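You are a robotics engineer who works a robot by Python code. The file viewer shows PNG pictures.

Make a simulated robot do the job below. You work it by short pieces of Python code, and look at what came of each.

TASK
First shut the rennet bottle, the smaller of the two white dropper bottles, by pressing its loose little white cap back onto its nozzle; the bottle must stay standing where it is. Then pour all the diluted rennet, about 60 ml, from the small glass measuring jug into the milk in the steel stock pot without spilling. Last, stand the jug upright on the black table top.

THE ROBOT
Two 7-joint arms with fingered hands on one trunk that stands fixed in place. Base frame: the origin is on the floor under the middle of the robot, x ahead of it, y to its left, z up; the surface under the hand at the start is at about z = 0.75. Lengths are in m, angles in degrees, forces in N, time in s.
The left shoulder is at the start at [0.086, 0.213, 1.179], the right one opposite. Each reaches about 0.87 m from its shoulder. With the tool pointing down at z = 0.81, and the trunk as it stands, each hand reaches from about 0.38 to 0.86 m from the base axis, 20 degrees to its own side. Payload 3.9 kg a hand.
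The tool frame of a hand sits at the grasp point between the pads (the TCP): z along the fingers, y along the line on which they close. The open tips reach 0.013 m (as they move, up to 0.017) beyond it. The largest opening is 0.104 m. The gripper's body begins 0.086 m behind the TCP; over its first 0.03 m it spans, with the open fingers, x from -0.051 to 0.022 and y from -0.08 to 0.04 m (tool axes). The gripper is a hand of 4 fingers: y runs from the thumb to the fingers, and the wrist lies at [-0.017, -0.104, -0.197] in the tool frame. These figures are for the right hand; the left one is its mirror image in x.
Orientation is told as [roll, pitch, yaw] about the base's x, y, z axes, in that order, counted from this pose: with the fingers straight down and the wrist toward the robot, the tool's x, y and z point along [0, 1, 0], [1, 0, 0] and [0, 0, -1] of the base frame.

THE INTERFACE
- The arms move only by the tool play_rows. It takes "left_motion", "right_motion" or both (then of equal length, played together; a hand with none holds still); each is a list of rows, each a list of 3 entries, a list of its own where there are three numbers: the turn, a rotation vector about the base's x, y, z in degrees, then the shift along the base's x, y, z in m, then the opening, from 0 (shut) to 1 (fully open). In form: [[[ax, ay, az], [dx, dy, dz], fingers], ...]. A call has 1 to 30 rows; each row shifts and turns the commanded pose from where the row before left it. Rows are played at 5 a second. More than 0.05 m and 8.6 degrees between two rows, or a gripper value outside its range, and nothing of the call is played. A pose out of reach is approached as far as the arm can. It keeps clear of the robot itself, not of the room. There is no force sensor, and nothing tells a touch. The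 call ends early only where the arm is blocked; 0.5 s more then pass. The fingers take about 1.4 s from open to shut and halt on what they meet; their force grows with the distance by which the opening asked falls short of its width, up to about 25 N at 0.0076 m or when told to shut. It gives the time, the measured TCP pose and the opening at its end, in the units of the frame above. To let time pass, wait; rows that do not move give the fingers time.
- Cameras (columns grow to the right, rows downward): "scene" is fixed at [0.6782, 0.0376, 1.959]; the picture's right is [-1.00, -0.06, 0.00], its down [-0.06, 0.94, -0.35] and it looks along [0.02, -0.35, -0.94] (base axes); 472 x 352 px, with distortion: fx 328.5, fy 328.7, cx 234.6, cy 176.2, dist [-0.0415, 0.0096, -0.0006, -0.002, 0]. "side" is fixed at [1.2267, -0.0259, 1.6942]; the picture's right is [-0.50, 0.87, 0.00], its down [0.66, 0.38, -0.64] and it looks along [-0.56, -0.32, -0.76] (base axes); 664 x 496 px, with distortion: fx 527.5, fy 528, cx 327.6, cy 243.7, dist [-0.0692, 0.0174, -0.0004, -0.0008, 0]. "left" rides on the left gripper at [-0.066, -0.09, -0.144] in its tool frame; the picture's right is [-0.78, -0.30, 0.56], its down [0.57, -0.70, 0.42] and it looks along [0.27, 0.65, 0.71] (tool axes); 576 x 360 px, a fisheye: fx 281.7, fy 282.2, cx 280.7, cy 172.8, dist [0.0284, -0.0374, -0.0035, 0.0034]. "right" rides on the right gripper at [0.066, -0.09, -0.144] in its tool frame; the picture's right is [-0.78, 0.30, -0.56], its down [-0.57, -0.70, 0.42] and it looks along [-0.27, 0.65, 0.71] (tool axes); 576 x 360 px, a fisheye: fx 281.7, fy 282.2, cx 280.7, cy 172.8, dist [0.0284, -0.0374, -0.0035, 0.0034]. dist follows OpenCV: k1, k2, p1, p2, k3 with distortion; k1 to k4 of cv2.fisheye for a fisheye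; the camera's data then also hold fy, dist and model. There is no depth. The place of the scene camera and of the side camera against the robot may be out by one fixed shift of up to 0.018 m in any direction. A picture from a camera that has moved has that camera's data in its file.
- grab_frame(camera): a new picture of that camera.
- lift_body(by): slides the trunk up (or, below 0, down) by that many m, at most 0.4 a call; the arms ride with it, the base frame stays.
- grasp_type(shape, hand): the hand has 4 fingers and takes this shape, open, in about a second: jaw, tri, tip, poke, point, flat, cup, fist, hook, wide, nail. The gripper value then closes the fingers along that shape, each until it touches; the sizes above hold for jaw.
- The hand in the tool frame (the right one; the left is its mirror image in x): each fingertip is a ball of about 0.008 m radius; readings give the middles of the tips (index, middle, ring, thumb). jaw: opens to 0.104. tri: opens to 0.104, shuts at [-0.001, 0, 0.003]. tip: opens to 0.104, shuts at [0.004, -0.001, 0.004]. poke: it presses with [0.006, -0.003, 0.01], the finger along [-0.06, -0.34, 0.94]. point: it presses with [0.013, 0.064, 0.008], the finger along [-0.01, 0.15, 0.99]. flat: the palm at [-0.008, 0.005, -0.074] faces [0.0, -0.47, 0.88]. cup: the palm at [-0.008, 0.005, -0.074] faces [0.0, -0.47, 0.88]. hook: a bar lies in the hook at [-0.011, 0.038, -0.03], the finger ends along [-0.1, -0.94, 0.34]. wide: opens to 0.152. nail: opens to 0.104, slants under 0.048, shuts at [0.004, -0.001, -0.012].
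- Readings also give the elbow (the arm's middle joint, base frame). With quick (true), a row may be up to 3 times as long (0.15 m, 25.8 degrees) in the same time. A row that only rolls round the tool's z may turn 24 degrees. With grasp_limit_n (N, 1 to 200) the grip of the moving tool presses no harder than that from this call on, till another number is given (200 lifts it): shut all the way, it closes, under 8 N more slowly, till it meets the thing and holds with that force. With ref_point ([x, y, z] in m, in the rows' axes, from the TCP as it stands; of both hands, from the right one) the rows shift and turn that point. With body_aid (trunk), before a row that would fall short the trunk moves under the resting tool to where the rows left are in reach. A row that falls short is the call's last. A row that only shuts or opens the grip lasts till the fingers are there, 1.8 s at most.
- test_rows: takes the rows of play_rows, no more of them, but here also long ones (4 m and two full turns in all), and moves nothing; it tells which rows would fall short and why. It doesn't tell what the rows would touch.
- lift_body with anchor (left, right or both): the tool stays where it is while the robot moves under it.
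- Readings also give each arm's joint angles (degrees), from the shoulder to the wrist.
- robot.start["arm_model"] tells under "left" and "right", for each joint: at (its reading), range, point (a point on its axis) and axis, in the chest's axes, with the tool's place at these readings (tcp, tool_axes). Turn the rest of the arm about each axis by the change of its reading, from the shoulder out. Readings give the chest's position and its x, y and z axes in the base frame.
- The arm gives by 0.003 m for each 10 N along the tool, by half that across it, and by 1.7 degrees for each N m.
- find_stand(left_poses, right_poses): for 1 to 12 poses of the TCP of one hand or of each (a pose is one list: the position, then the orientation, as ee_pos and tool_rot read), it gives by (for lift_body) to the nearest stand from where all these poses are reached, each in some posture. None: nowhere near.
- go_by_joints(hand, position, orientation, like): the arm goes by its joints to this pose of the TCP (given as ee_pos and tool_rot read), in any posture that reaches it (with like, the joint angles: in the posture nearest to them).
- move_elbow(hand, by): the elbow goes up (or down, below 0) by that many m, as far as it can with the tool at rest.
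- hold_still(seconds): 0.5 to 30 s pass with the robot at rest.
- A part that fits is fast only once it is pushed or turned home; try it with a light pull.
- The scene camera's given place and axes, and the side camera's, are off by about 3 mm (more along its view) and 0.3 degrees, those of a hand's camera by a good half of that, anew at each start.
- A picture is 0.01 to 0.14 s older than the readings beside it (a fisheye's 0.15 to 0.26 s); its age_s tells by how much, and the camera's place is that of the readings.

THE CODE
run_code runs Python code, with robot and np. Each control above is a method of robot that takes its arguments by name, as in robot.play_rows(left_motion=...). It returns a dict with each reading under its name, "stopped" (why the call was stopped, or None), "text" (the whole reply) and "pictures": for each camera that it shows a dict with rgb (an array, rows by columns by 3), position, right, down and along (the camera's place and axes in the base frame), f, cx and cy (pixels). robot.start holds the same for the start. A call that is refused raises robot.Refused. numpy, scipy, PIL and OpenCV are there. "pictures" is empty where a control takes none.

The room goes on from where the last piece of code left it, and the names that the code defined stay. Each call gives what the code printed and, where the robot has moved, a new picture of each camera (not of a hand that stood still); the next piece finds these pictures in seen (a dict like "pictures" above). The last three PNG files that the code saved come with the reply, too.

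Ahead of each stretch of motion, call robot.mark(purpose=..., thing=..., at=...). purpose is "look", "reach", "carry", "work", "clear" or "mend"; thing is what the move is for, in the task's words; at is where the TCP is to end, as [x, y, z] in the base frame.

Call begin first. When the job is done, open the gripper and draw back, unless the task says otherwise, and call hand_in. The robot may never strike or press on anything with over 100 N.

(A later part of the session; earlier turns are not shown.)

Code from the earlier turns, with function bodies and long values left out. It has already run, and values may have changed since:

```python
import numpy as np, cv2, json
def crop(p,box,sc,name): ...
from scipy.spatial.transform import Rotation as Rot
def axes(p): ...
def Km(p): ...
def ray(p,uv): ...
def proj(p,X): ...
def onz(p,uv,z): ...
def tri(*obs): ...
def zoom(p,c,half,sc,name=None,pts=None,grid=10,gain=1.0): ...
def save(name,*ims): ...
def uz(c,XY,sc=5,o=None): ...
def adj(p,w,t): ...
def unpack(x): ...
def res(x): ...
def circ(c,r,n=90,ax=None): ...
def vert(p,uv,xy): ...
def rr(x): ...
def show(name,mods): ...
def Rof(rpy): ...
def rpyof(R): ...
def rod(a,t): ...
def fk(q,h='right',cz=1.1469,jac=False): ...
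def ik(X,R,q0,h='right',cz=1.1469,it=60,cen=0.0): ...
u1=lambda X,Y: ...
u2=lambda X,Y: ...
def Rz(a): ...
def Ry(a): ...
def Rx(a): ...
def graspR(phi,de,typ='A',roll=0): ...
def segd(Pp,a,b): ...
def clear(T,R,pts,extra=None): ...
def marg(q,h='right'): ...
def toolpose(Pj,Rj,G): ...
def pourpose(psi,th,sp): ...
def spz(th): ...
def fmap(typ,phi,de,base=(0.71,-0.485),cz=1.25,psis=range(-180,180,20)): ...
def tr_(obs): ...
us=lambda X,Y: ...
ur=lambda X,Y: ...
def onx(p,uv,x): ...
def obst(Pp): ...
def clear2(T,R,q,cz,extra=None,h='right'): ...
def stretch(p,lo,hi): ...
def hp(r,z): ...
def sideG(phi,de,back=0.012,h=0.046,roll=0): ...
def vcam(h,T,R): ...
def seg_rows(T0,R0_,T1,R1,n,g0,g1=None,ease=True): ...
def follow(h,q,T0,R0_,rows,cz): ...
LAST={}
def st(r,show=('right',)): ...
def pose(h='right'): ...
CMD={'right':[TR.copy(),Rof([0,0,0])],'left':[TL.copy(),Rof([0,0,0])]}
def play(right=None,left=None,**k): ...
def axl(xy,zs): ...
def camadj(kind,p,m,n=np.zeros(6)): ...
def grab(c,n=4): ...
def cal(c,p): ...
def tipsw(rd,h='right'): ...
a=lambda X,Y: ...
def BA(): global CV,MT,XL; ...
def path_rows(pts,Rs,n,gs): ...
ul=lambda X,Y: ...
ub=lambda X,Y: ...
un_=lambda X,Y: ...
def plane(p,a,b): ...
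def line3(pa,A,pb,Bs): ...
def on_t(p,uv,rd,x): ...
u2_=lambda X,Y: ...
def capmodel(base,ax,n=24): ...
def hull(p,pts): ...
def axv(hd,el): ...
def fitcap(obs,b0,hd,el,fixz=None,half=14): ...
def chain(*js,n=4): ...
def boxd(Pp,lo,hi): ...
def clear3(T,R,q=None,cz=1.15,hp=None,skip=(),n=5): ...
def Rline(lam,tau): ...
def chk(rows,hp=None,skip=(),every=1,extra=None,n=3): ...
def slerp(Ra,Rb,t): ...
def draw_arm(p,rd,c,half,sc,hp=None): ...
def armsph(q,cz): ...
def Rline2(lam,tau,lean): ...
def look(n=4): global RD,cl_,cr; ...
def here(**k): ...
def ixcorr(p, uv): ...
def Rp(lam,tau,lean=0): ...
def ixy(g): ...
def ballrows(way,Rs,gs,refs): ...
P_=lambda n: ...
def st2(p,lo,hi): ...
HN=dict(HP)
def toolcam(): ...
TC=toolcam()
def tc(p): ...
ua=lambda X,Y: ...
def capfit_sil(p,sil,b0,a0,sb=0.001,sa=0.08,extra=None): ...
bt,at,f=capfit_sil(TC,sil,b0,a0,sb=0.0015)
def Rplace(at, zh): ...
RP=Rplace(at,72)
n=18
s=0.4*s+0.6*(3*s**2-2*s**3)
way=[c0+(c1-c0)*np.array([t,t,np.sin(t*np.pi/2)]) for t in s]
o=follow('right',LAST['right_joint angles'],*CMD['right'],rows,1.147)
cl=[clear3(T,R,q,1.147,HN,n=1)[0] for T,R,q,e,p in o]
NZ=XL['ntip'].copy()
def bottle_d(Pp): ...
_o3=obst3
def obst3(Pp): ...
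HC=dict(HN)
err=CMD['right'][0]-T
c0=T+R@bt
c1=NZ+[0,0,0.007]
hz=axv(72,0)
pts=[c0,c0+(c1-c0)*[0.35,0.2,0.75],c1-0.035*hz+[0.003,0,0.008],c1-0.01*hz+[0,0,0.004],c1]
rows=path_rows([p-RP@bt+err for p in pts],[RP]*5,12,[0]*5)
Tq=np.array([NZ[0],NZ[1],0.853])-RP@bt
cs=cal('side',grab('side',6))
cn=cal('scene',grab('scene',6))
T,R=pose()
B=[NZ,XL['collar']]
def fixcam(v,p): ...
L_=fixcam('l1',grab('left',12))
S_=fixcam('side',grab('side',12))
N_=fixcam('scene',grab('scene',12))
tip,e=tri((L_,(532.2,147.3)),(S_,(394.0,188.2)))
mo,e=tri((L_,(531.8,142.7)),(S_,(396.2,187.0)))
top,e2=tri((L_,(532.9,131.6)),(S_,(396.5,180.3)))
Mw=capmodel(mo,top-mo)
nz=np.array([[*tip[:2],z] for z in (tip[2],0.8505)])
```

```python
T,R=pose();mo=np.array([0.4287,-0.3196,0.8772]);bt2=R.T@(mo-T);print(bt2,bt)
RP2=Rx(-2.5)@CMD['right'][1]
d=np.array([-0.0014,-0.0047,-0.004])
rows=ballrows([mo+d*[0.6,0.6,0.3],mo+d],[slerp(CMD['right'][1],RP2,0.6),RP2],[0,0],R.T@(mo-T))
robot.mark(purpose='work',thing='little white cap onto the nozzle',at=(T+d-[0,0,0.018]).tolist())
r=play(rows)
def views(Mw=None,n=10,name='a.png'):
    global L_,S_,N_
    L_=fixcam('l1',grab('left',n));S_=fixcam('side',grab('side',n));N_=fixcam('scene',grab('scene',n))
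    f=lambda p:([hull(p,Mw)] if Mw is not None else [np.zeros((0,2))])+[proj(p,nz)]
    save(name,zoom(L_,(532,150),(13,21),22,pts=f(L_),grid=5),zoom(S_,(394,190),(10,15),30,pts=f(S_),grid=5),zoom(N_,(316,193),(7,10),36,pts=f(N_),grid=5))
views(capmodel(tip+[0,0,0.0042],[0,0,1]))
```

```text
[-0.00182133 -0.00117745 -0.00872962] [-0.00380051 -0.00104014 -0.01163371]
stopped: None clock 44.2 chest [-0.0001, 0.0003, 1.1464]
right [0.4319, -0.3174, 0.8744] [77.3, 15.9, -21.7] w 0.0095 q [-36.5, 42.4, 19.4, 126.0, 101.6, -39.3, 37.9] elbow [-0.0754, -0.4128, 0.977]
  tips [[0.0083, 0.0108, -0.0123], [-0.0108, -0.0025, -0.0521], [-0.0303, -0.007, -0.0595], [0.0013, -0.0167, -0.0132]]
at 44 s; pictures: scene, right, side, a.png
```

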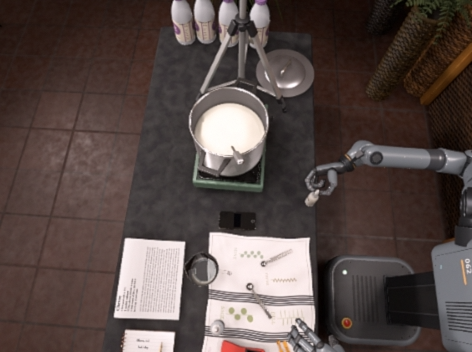

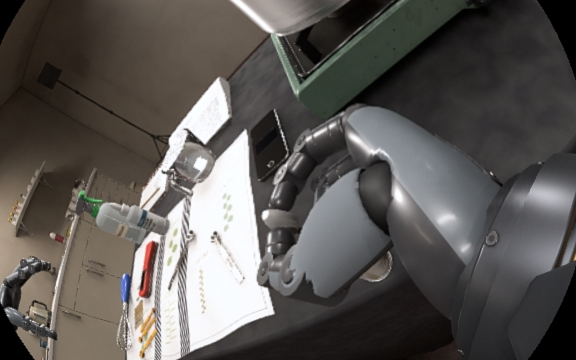

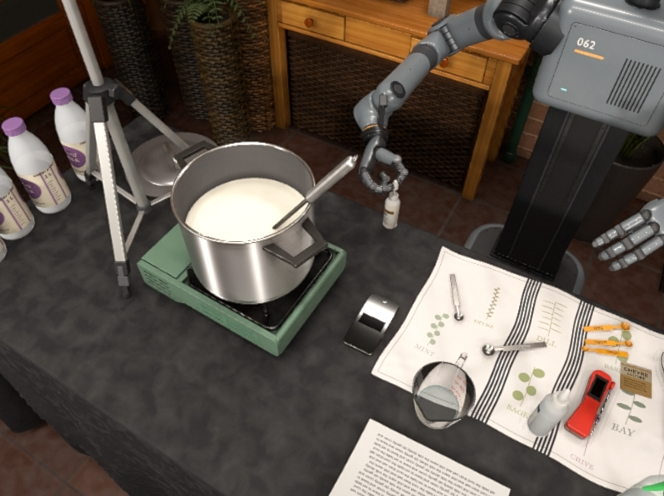

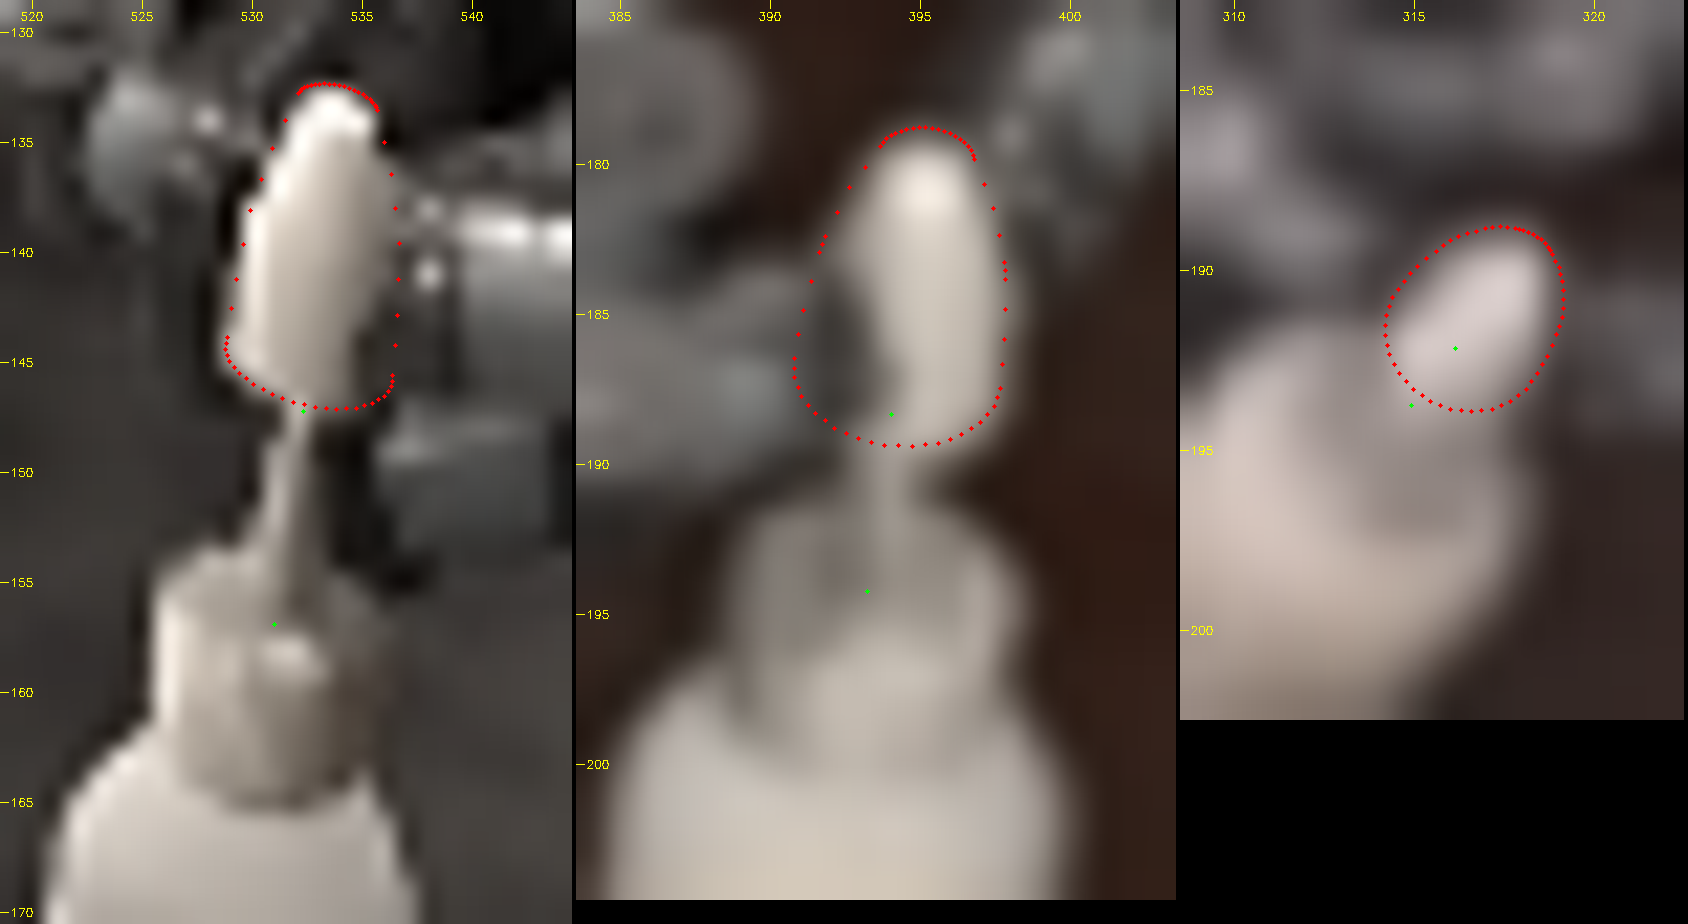

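```python
r=play([[[0,0,0],[0,-0.0004,-0.003],0]]+[[[0,0,0],[0,0,-0.004],0]]*3+[[[0,0,0],[0,0,-0.002],0]])
views(capmodel(tip+[0,0,0.0042-0.017],[0,0,1]));cr=grab('right',2)
save('b.png',zoom(cr,(290,220),36,11,pts=[hull(TC,capmodel(bt,at))],gain=1.3,grid=5))
```

```text
stopped: None clock 45.5 chest [-0.0001, 0.0003, 1.1464]
right [0.4306, -0.3182, 0.857] [77.3, 15.9, -21.7] w 0.0094 q [-35.7, 41.0, 17.9, 123.8, 102.1, -39.7, 34.8] elbow [-0.0714, -0.4099, 0.9703]
  tips [[0.0083, 0.0108, -0.0123], [-0.0108, -0.0025, -0.0521], [-0.0303, -0.007, -0.0595], [0.0013, -0.0167, -0.0132]]
at 46 s; pictures: scene, right, side, a.png, b.png
```

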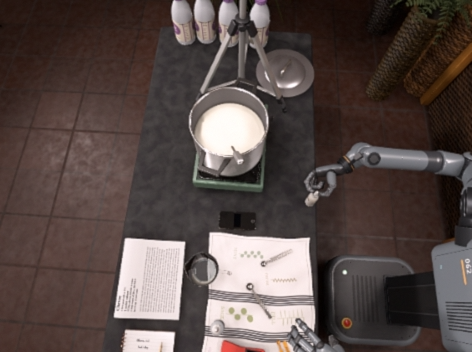

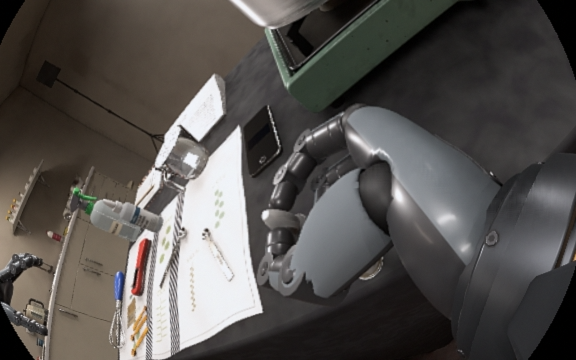

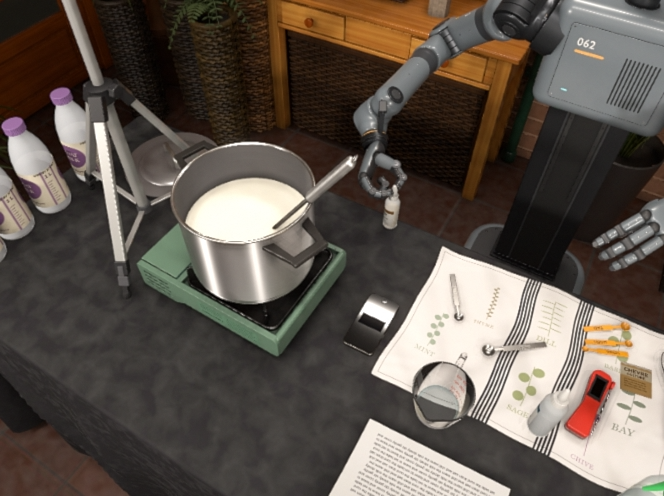

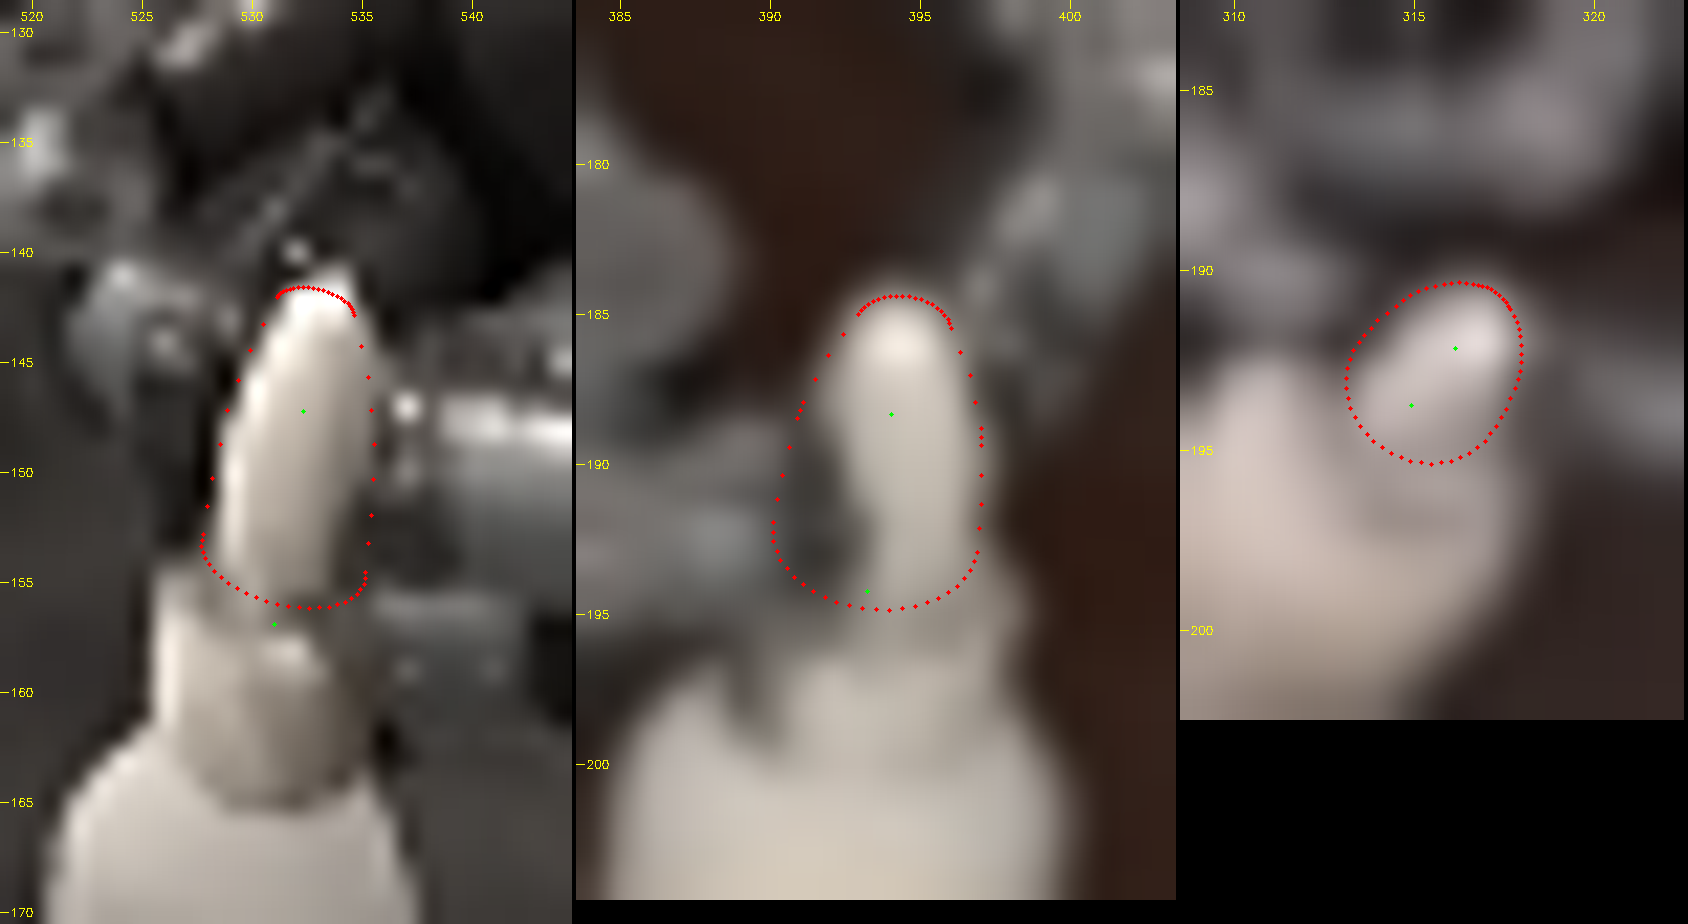

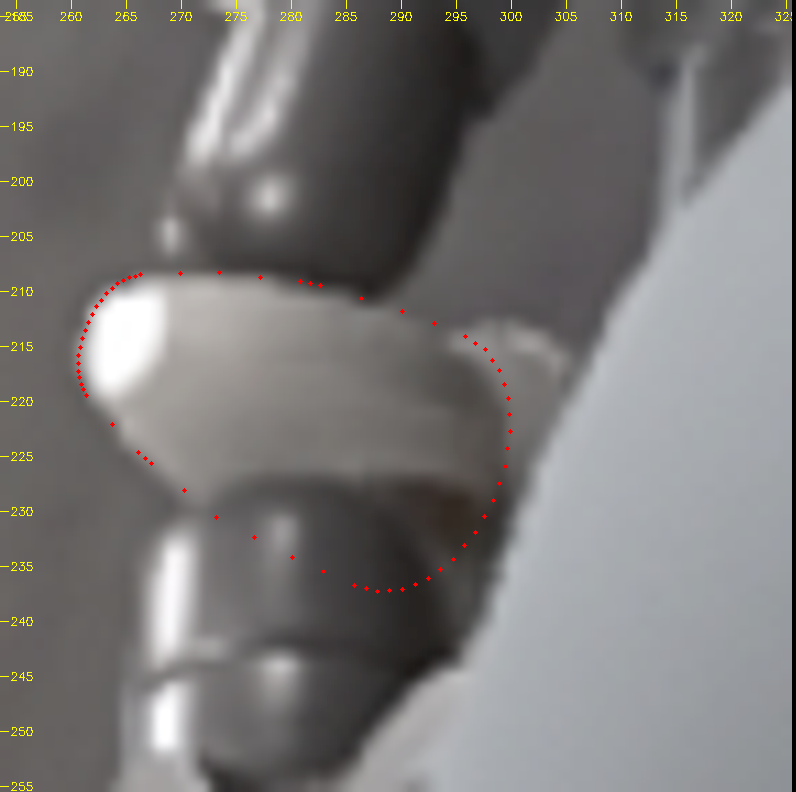

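```python
prev=cr
r=play([[[0,0,0],[0.0005,0,-0.002],0],[[0,0,0],[0,0,-0.002],0],[[0,0,0],[0,0,-0.002],0]])
views(capmodel([tip[0],tip[1],0.8505],[0,0,1]));cr=grab('right',4);print(CMD['right'][0]-pose()[0])
save('b.png',zoom(prev,(290,220),36,11,pts=[hull(TC,capmodel(bt,at))],gain=1.3,grid=5),zoom(cr,(290,220),36,11,pts=[hull(TC,capmodel(bt,at))],gain=1.3,grid=5))
```

```text
stopped: None clock 46.6 chest [-0.0004, 0.0004, 1.1464]
right [0.4319, -0.3167, 0.8515] [77.3, 15.8, -21.7] w 0.0095 q [-35.1, 40.7, 17.3, 123.0, 102.1, -39.7, 34.0] elbow [-0.0686, -0.4113, 0.9665]
  tips [[0.0083, 0.0108, -0.0123], [-0.0108, -0.0025, -0.0521], [-0.0303, -0.007, -0.0595], [0.0013, -0.0167, -0.0132]]
[ 0.00086969 -0.00179223 -0.00123982]
at 47 s; pictures: scene, right, side, a.png, b.png
```

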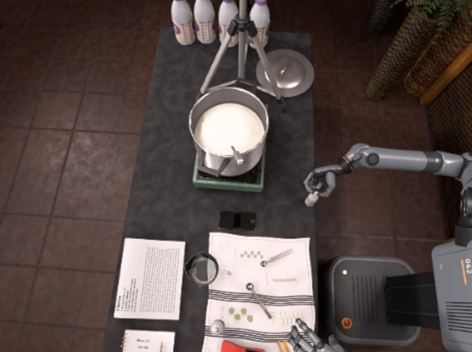

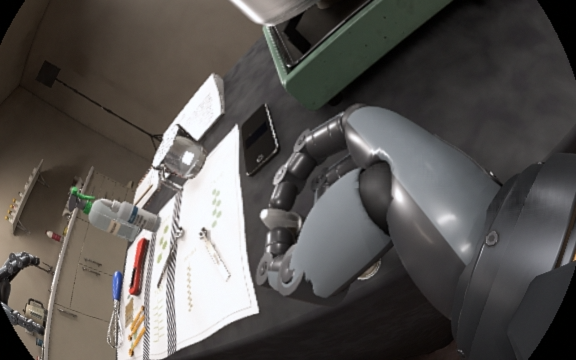

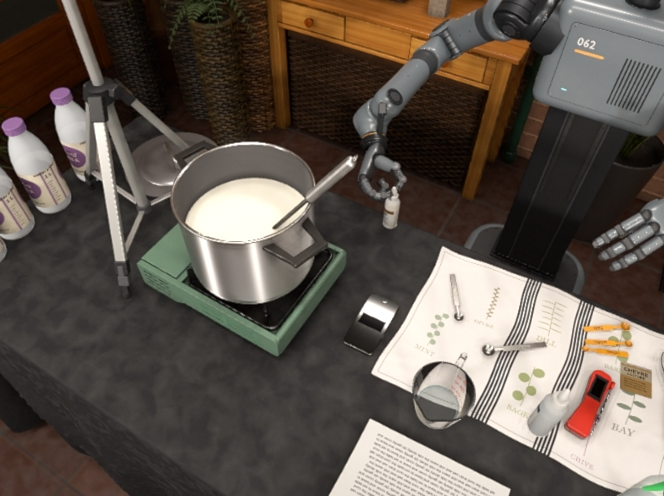

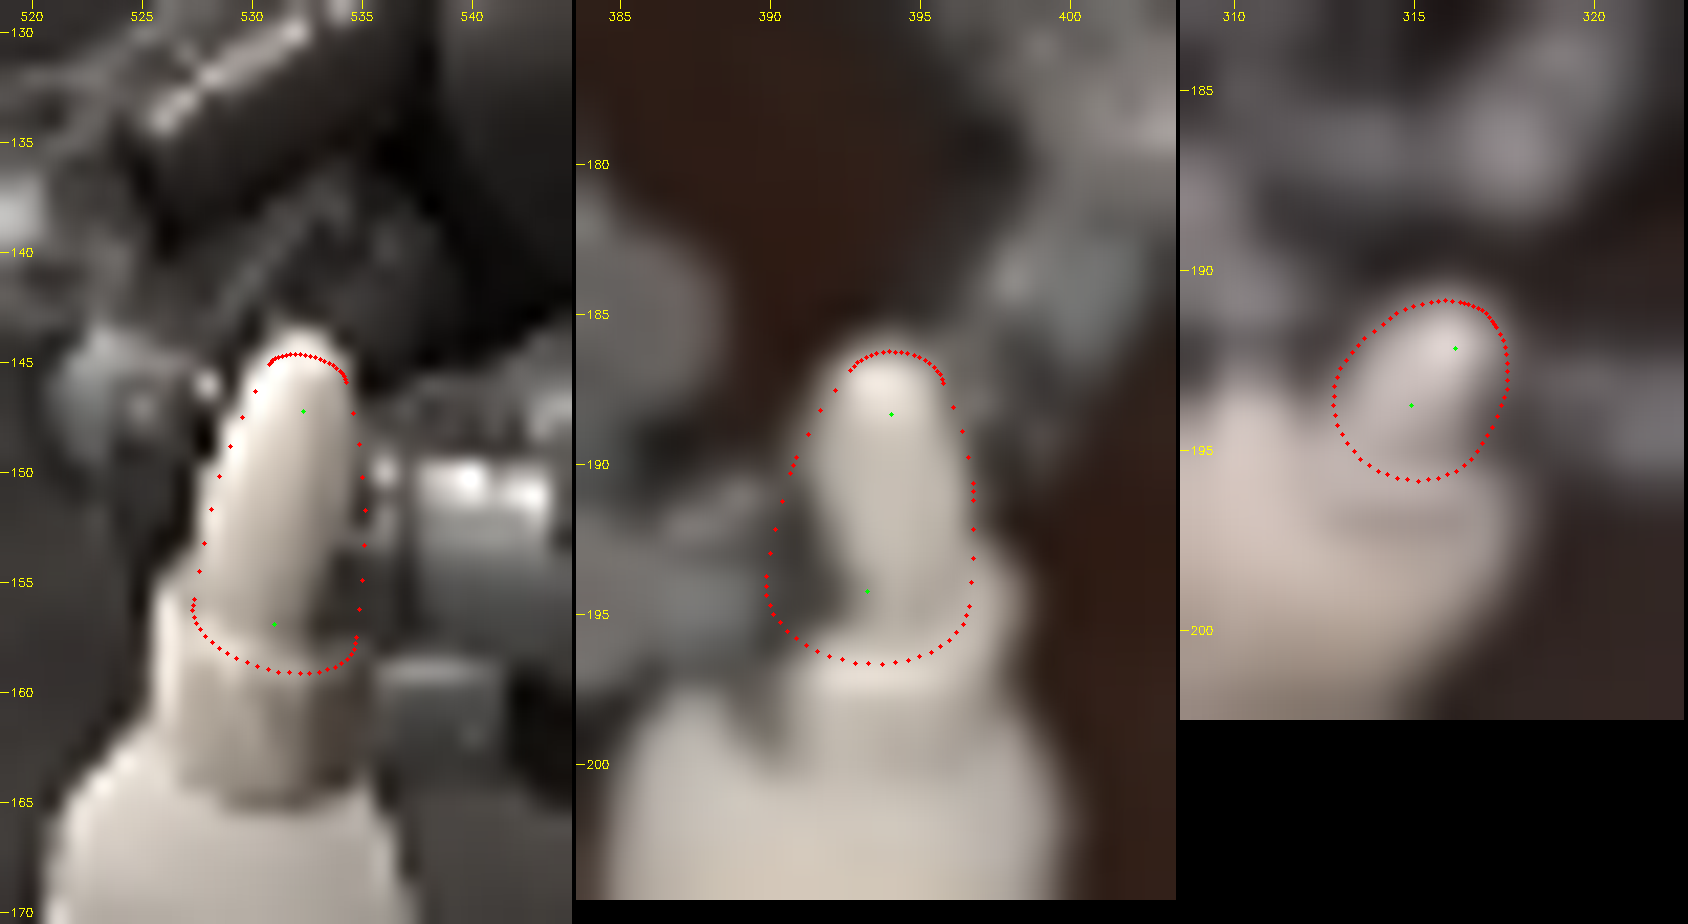

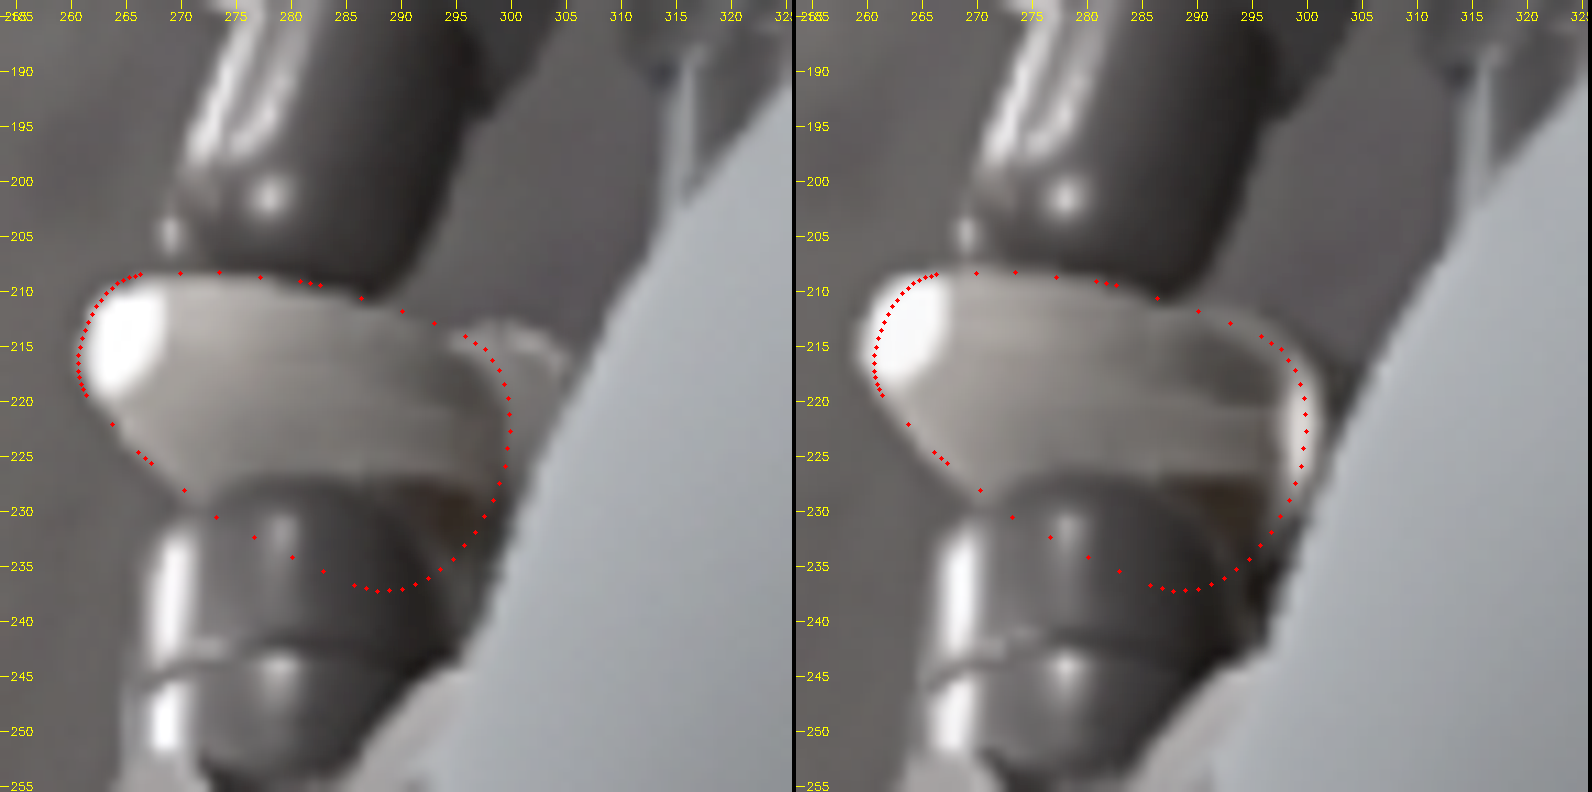

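```python
T,R=CMD['right'][0].copy(),CMD['right'][1].copy()
ctop=T+R@(bt+0.0228*at);ctop[2]+=0.0005;print('cap top in command frame',ctop, 'world',tip)
BOFF=np.r_[ctop[:2]-NZ[:2],0]
def bottle_d(Pp):
    r=np.hypot(Pp[:,0]-NZ[0],Pp[:,1]-NZ[1]);f=lambda R_,zt:np.hypot(np.maximum(r-R_,0),np.maximum(Pp[:,2]-zt,0))
    return np.min([f(0.0175,0.829),f(0.0115,0.851),f(0.0075,0.863),f(0.0055,0.870),f(0.0037,0.8745)],0)
IXo=np.array([0.0093,0.0205,-0.012]);hz=axv(72,0);lat=axv(-18,0)
RQ=Rot.from_rotvec(-8*lat,degrees=True).as_matrix()@R;print('z_t',R[:,2],RQ[:,2])
i0=T+R@IXo;goal=ctop+[0,0,0.0075+0.004];print(i0,goal)
way=[i0-0.001*hz+[0,0,0.001],i0-0.003*hz+[0,0,0.003],i0-0.003*hz+[0,0,0.014],np.r_[(i0*0.9+goal*0.1)[:2],goal[2]+0.001]-0.002*hz,np.r_[(i0*0.4+goal*0.6)[:2],goal[2]+0.002],goal]
Rs=[R,R,slerp(R,RQ,0.4),slerp(R,RQ,0.8),RQ,RQ]
rows=[];Tp,Rp_=T,R
for X,Rn_ in zip(way,Rs):
    Tn=X-Rn_@IXo;rows.append([Rot.from_matrix(Rn_@Rp_.T).as_rotvec(degrees=True).tolist(),(Tn-Tp).tolist(),0.26]);Tp,Rp_=Tn,Rn_
    print(clear3(Tn-BOFF,Rn_,hp=HN,n=4))
print(clear3(Tp-BOFF-[0,0,0.008],RQ,hp=HN,n=4))
```

```text
cap top in command frame [ 0.42704166 -0.32833143  0.87270841] world [ 0.42726014 -0.32449652  0.86899408]
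z_t [ 0.30453185  0.92895586 -0.2104789 ] [ 0.29253986  0.89204831 -0.34448547]
[ 0.4505021  -0.33595274  0.85586661] [ 0.42704166 -0.32833143  0.88420841]
[(0.001, 'middle', 'rennet'), (0.004, 'ring', 'rennet'), (0.005, 'thumb', 'rennet'), (0.007, 'index', 'rennet')]
[(0.003, 'middle', 'rennet'), (0.005, 'thumb', 'rennet'), (0.006, 'ring', 'rennet'), (0.008, 'index', 'rennet')]
[(0.007, 'middle', 'rennet'), (0.008, 'thumb', 'rennet'), (0.011, 'index', 'rennet'), (0.011, 'ring', 'rennet')]
[(0.01, 'middle', 'rennet'), (0.014, 'index', 'rennet'), (0.015, 'ring', 'rennet'), (0.016, 'thumb', 'rennet')]
[(0.005, 'index', 'rennet'), (0.009, 'middle', 'rennet'), (0.014, 'ring', 'rennet'), (0.027, 'thumb', 'rennet')]
[(0.001, 'index', 'rennet'), (0.008, 'middle', 'rennet'), (0.014, 'ring', 'rennet'), (0.036, 'thumb', 'rennet')]
[(-0.007, 'index', 'rennet'), (0.006, 'middle', 'rennet'), (0.012, 'ring', 'rennet'), (0.033, 'thumb', 'rennet')]
at 47 s; pictures: none, as the robot has not moved
```

```python
robot.mark(purpose='work',thing='press the cap home',at=Tp.tolist())
r=play([[[0,0,0],[0,0,0],0.17]]+rows)
views(capmodel([tip[0],tip[1],0.8505],[0,0,1]));cr=grab('right',6);tips=tipsw(LAST);print(tips[0])
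c=cal('right',cr)
save('b.png',zoom(cr,(300,200),45,11,pts=[proj(TC,np.array(LAST['right_fingertips'])[[0]])],gain=1.3,grid=5),zoom(L_,(532,145),22,20,pts=[proj(L_,tips[[0]]),proj(L_,[[tip[0],tip[1],z] for z in (0.8745,0.886)])],gain=1.3,grid=5))
```

```text
stopped: None clock 49.1 chest [-0.0001, 0.0003, 1.1464]
right [0.4081, -0.311, 0.8768] [69.2, 15.1, -24.0] w 0.0267 q [-43.8, 45.5, 20.7, 134.0, 91.6, -36.4, 44.7] elbow [-0.0969, -0.4169, 1.0045]
  tips [[0.0096, 0.0194, -0.0112], [-0.0101, -0.0037, -0.0457], [-0.0299, -0.0068, -0.0553], [0.0007, -0.0232, -0.0135]]
[ 0.42542112 -0.32644111  0.88425055]
at 49 s; pictures: scene, right, side, a.png, b.png
```

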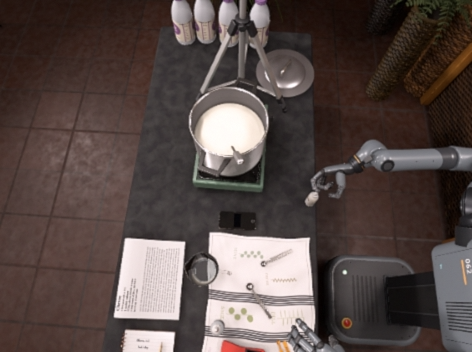

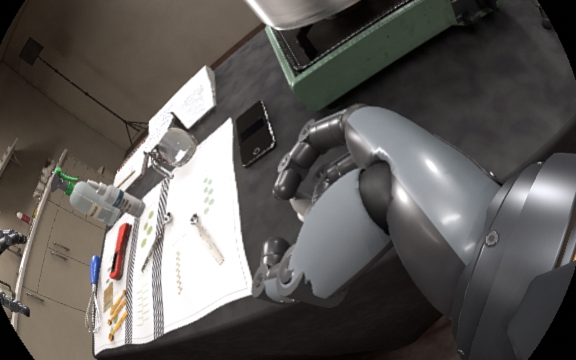

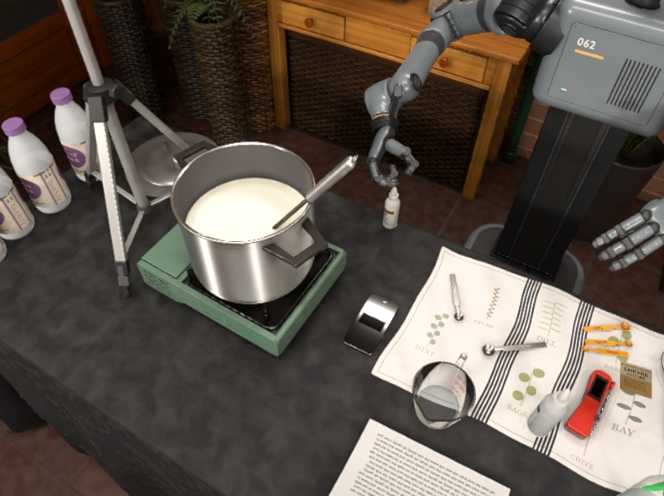

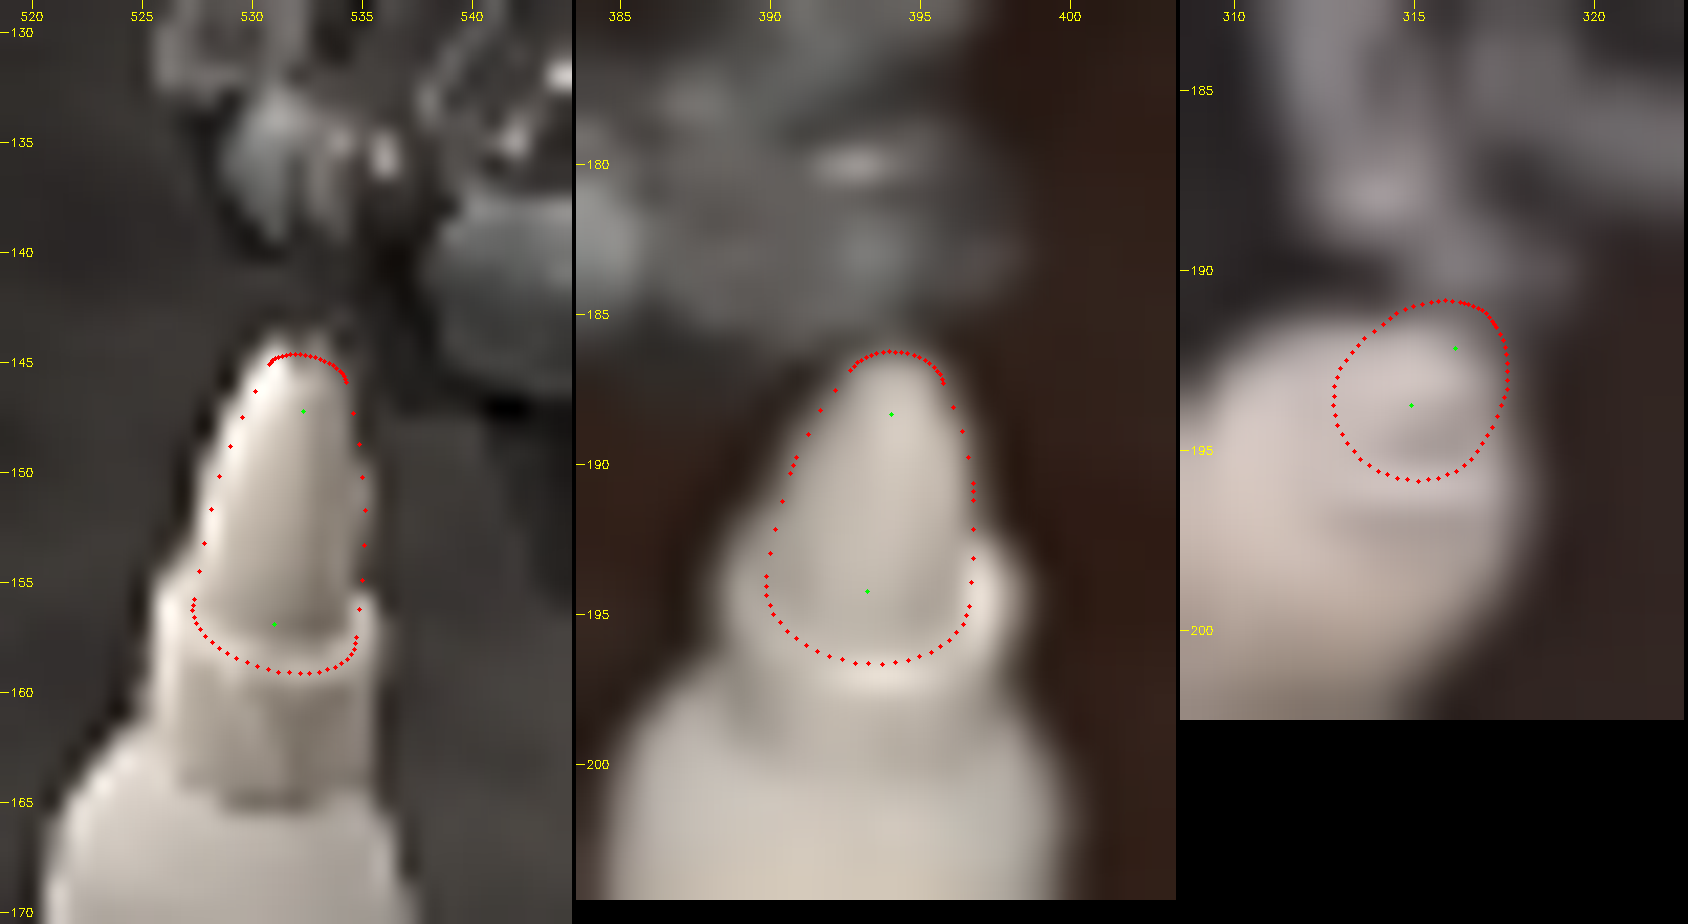

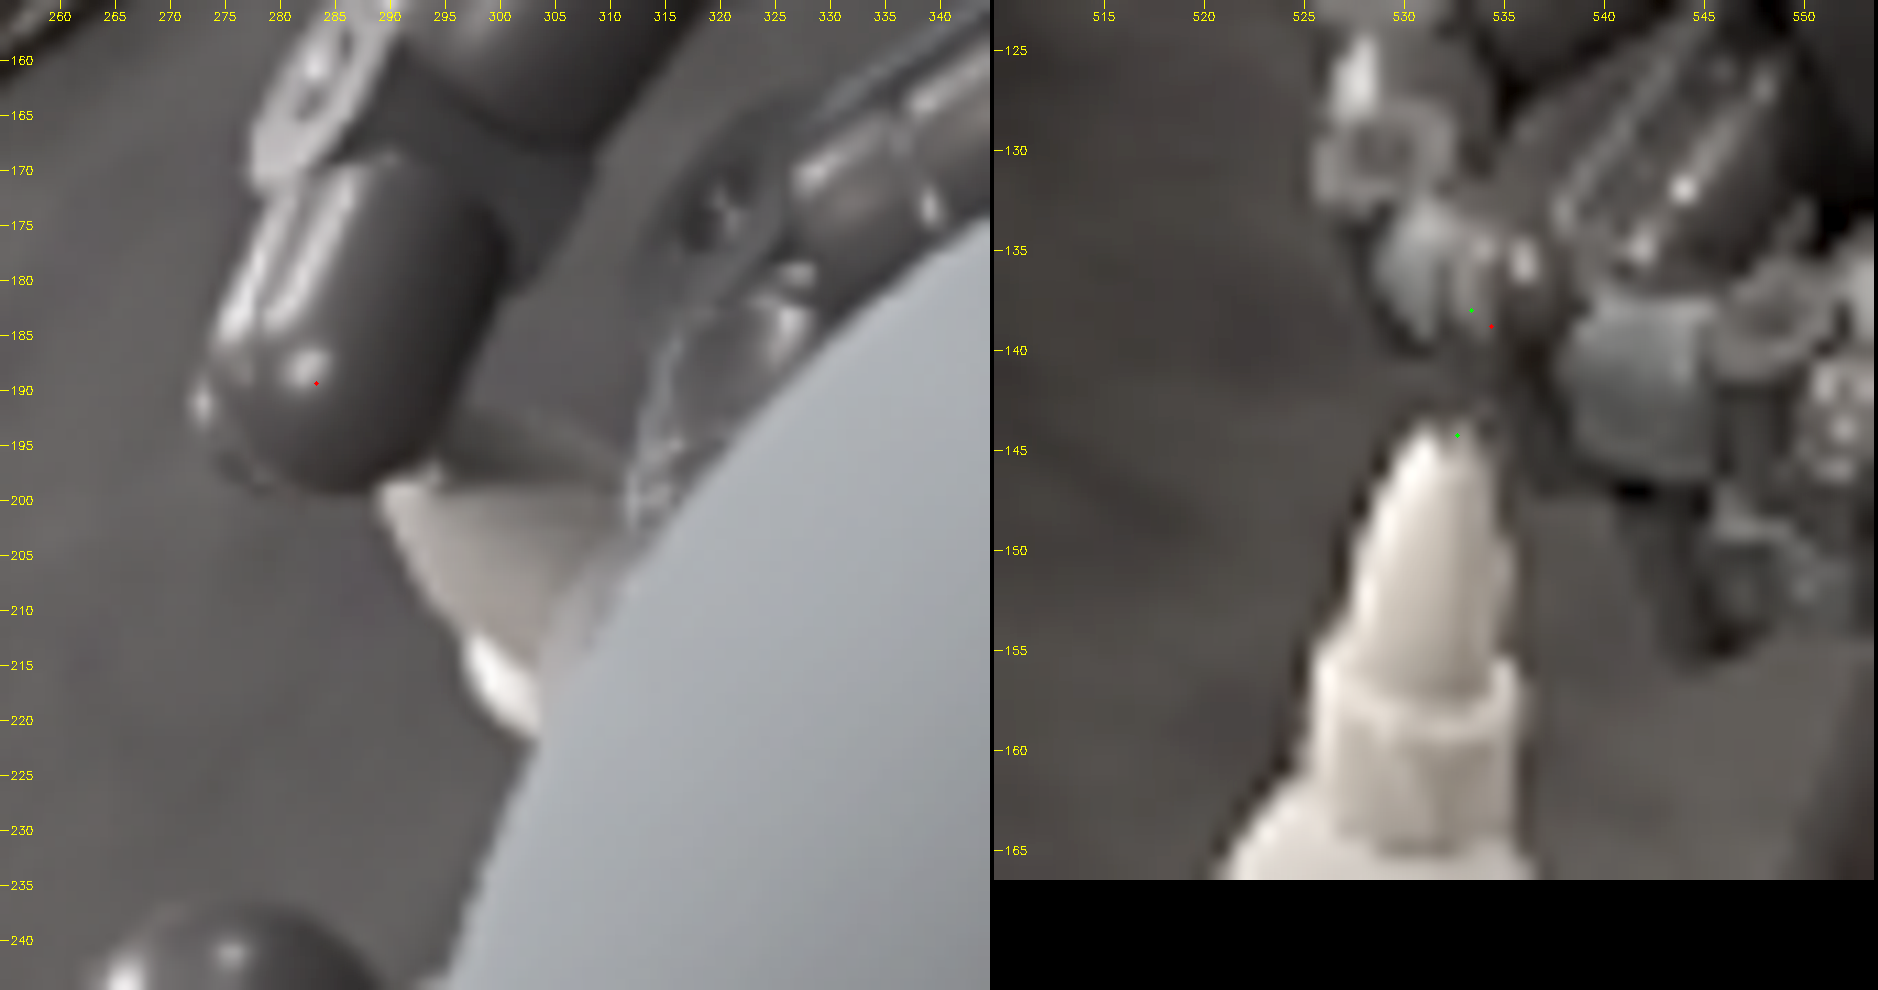

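```python
T,R=pose();up=R.T@[0,0,1];ib=np.array([0.0096,0.0197,-0.0117]);o,d=ray(TC,(284.6,188.6));ib=o+d*((ib-o)@d);print(ib)
X,e=tri((L_,(534.2,137.5)),(S_,(394.2,182.3)));print('ball',X,e,X-tip)
ims=[]
for dx in ([0,0,0],[0.0017,0,0],[0.001,-0.0015,0]):
    Mt=capmodel(ib+R.T@(np.array(dx)-[0,0,0.012+0.0215]),up);ims.append(zoom(cr,(300,202),22,13,pts=[hull(TC,Mt),proj(TC,Mt[-24:])],gain=1.5,grid=5))
save('a.png',*ims)
sph=lambda X:np.array([X+0.0075*v/np.linalg.norm(v) for v in np.random.RandomState(0).randn(400,3)])
Xa=np.array([tip[0],tip[1],0.8865])
save('b.png',zoom(st2(L_,30,200),(533,140),12,28,pts=[hull(L_,sph(Xa))],grid=5),zoom(st2(S_,30,160),(394,184),10,34,pts=[hull(S_,sph(Xa))],grid=5),zoom(st2(N_,30,200),(316,190),8,34,pts=[hull(N_,sph(Xa))],grid=5))
```

```text
[ 0.00926068  0.0199233  -0.01203125]
ball [ 0.42631171 -0.32638539  0.88621818] [0.0003, 0.0003] [-0.00094843 -0.00188887  0.0172241 ]
at 49 s; pictures: a.png, b.png
```

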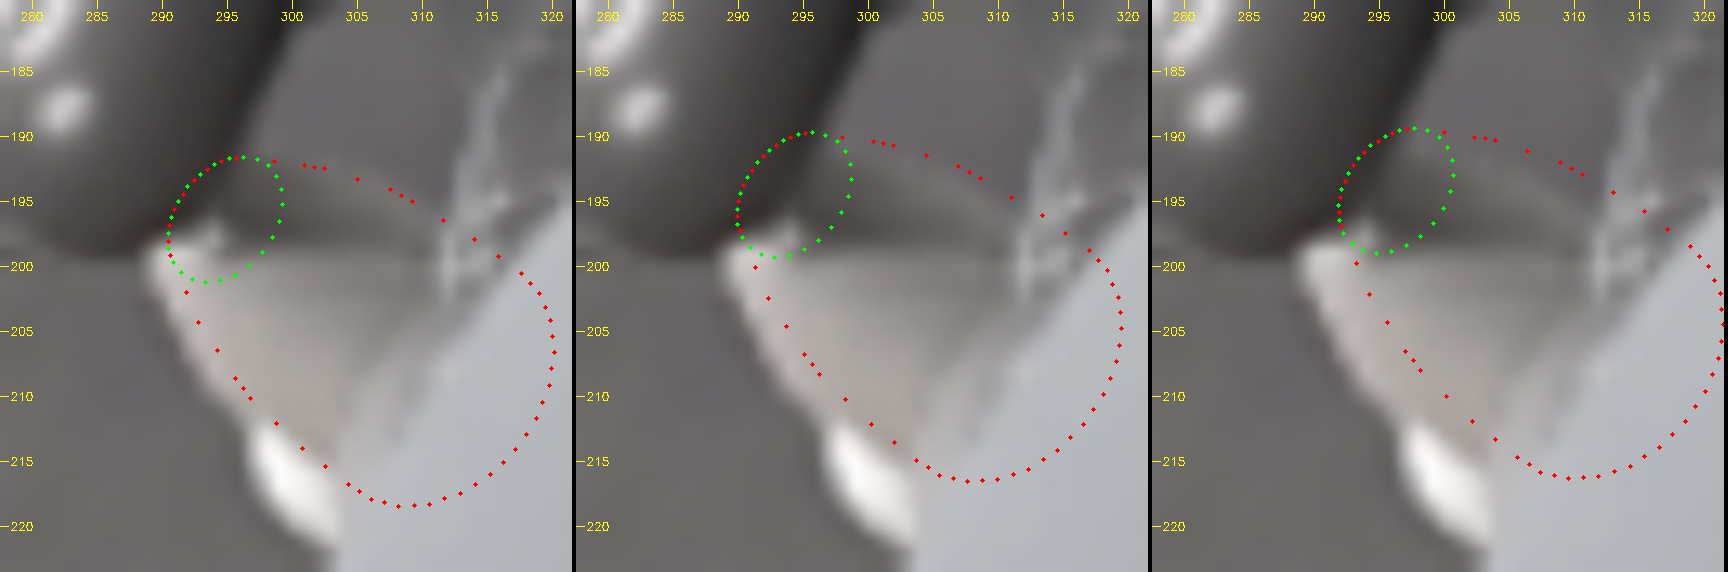

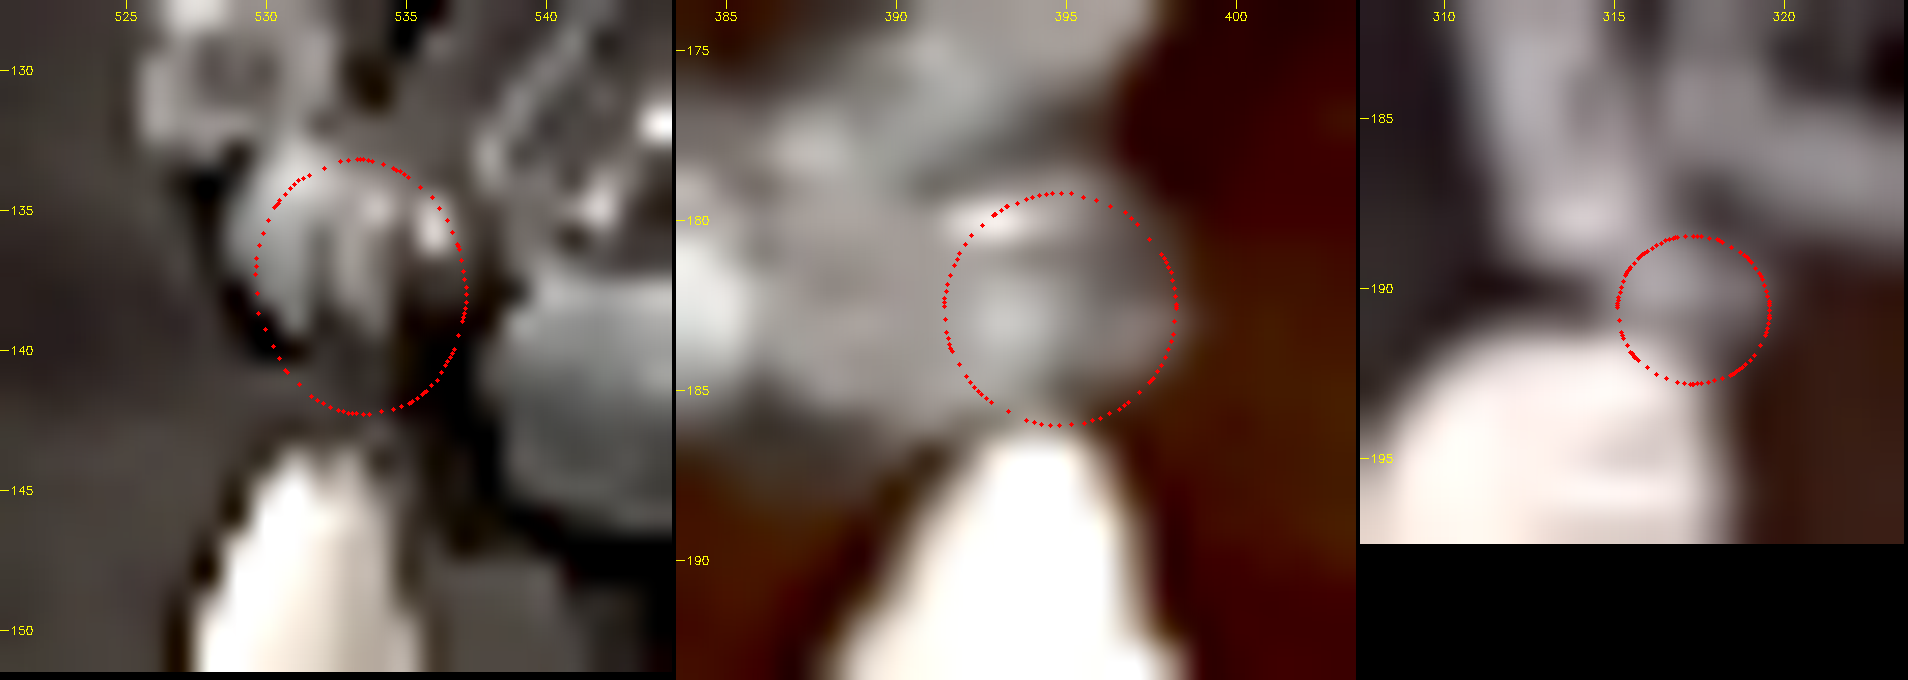

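```python
L0,S0,cr0=L_,S_,cr
r=play([[[0,0,0],[0,0.0008,-0.003],0.26],[[0,0,0],[0,0,-0.002],0.26],[[0,0,0],[0,0,-0.002],0.26],[[0,0,0],[0,0,-0.0015],0.26],[[0,0,0],[0,0,-0.0015],0.26]])
print(CMD['right'][0]-pose()[0])
L_=fixcam('l1',grab('left',10));S_=fixcam('side',grab('side',10));cr=grab('right',4)
Mh=capmodel([tip[0],tip[1],0.8505],[0,0,1])
save('a.png',*[zoom(p,(532,150),(11,19),20,pts=[hull(p,Mh)],grid=5) for p in (L0,L_)],*[zoom(p,(394,191),(8,13),28,pts=[hull(p,Mh)],grid=5) for p in (S0,S_)])
save('b.png',*[zoom(p,(295,195),30,12,gain=1.4,grid=5) for p in (cr0,cr)])
```

```text
stopped: None clock 50.6 chest [-0.001, 0.0013, 1.1463]
right [0.4096, -0.3105, 0.8708] [69.3, 14.4, -23.9] w 0.0276 q [-42.9, 45.0, 19.4, 132.9, 91.7, -35.7, 42.8] elbow [-0.0957, -0.4194, 0.9994]
  tips [[0.0093, 0.0188, -0.0132], [-0.0101, -0.0037, -0.0457], [-0.0299, -0.0068, -0.0553], [0.0007, -0.0232, -0.0135]]
[-0.00056533 -0.00041597 -0.00369195]
at 51 s; pictures: scene, right, side, a.png, b.png
```

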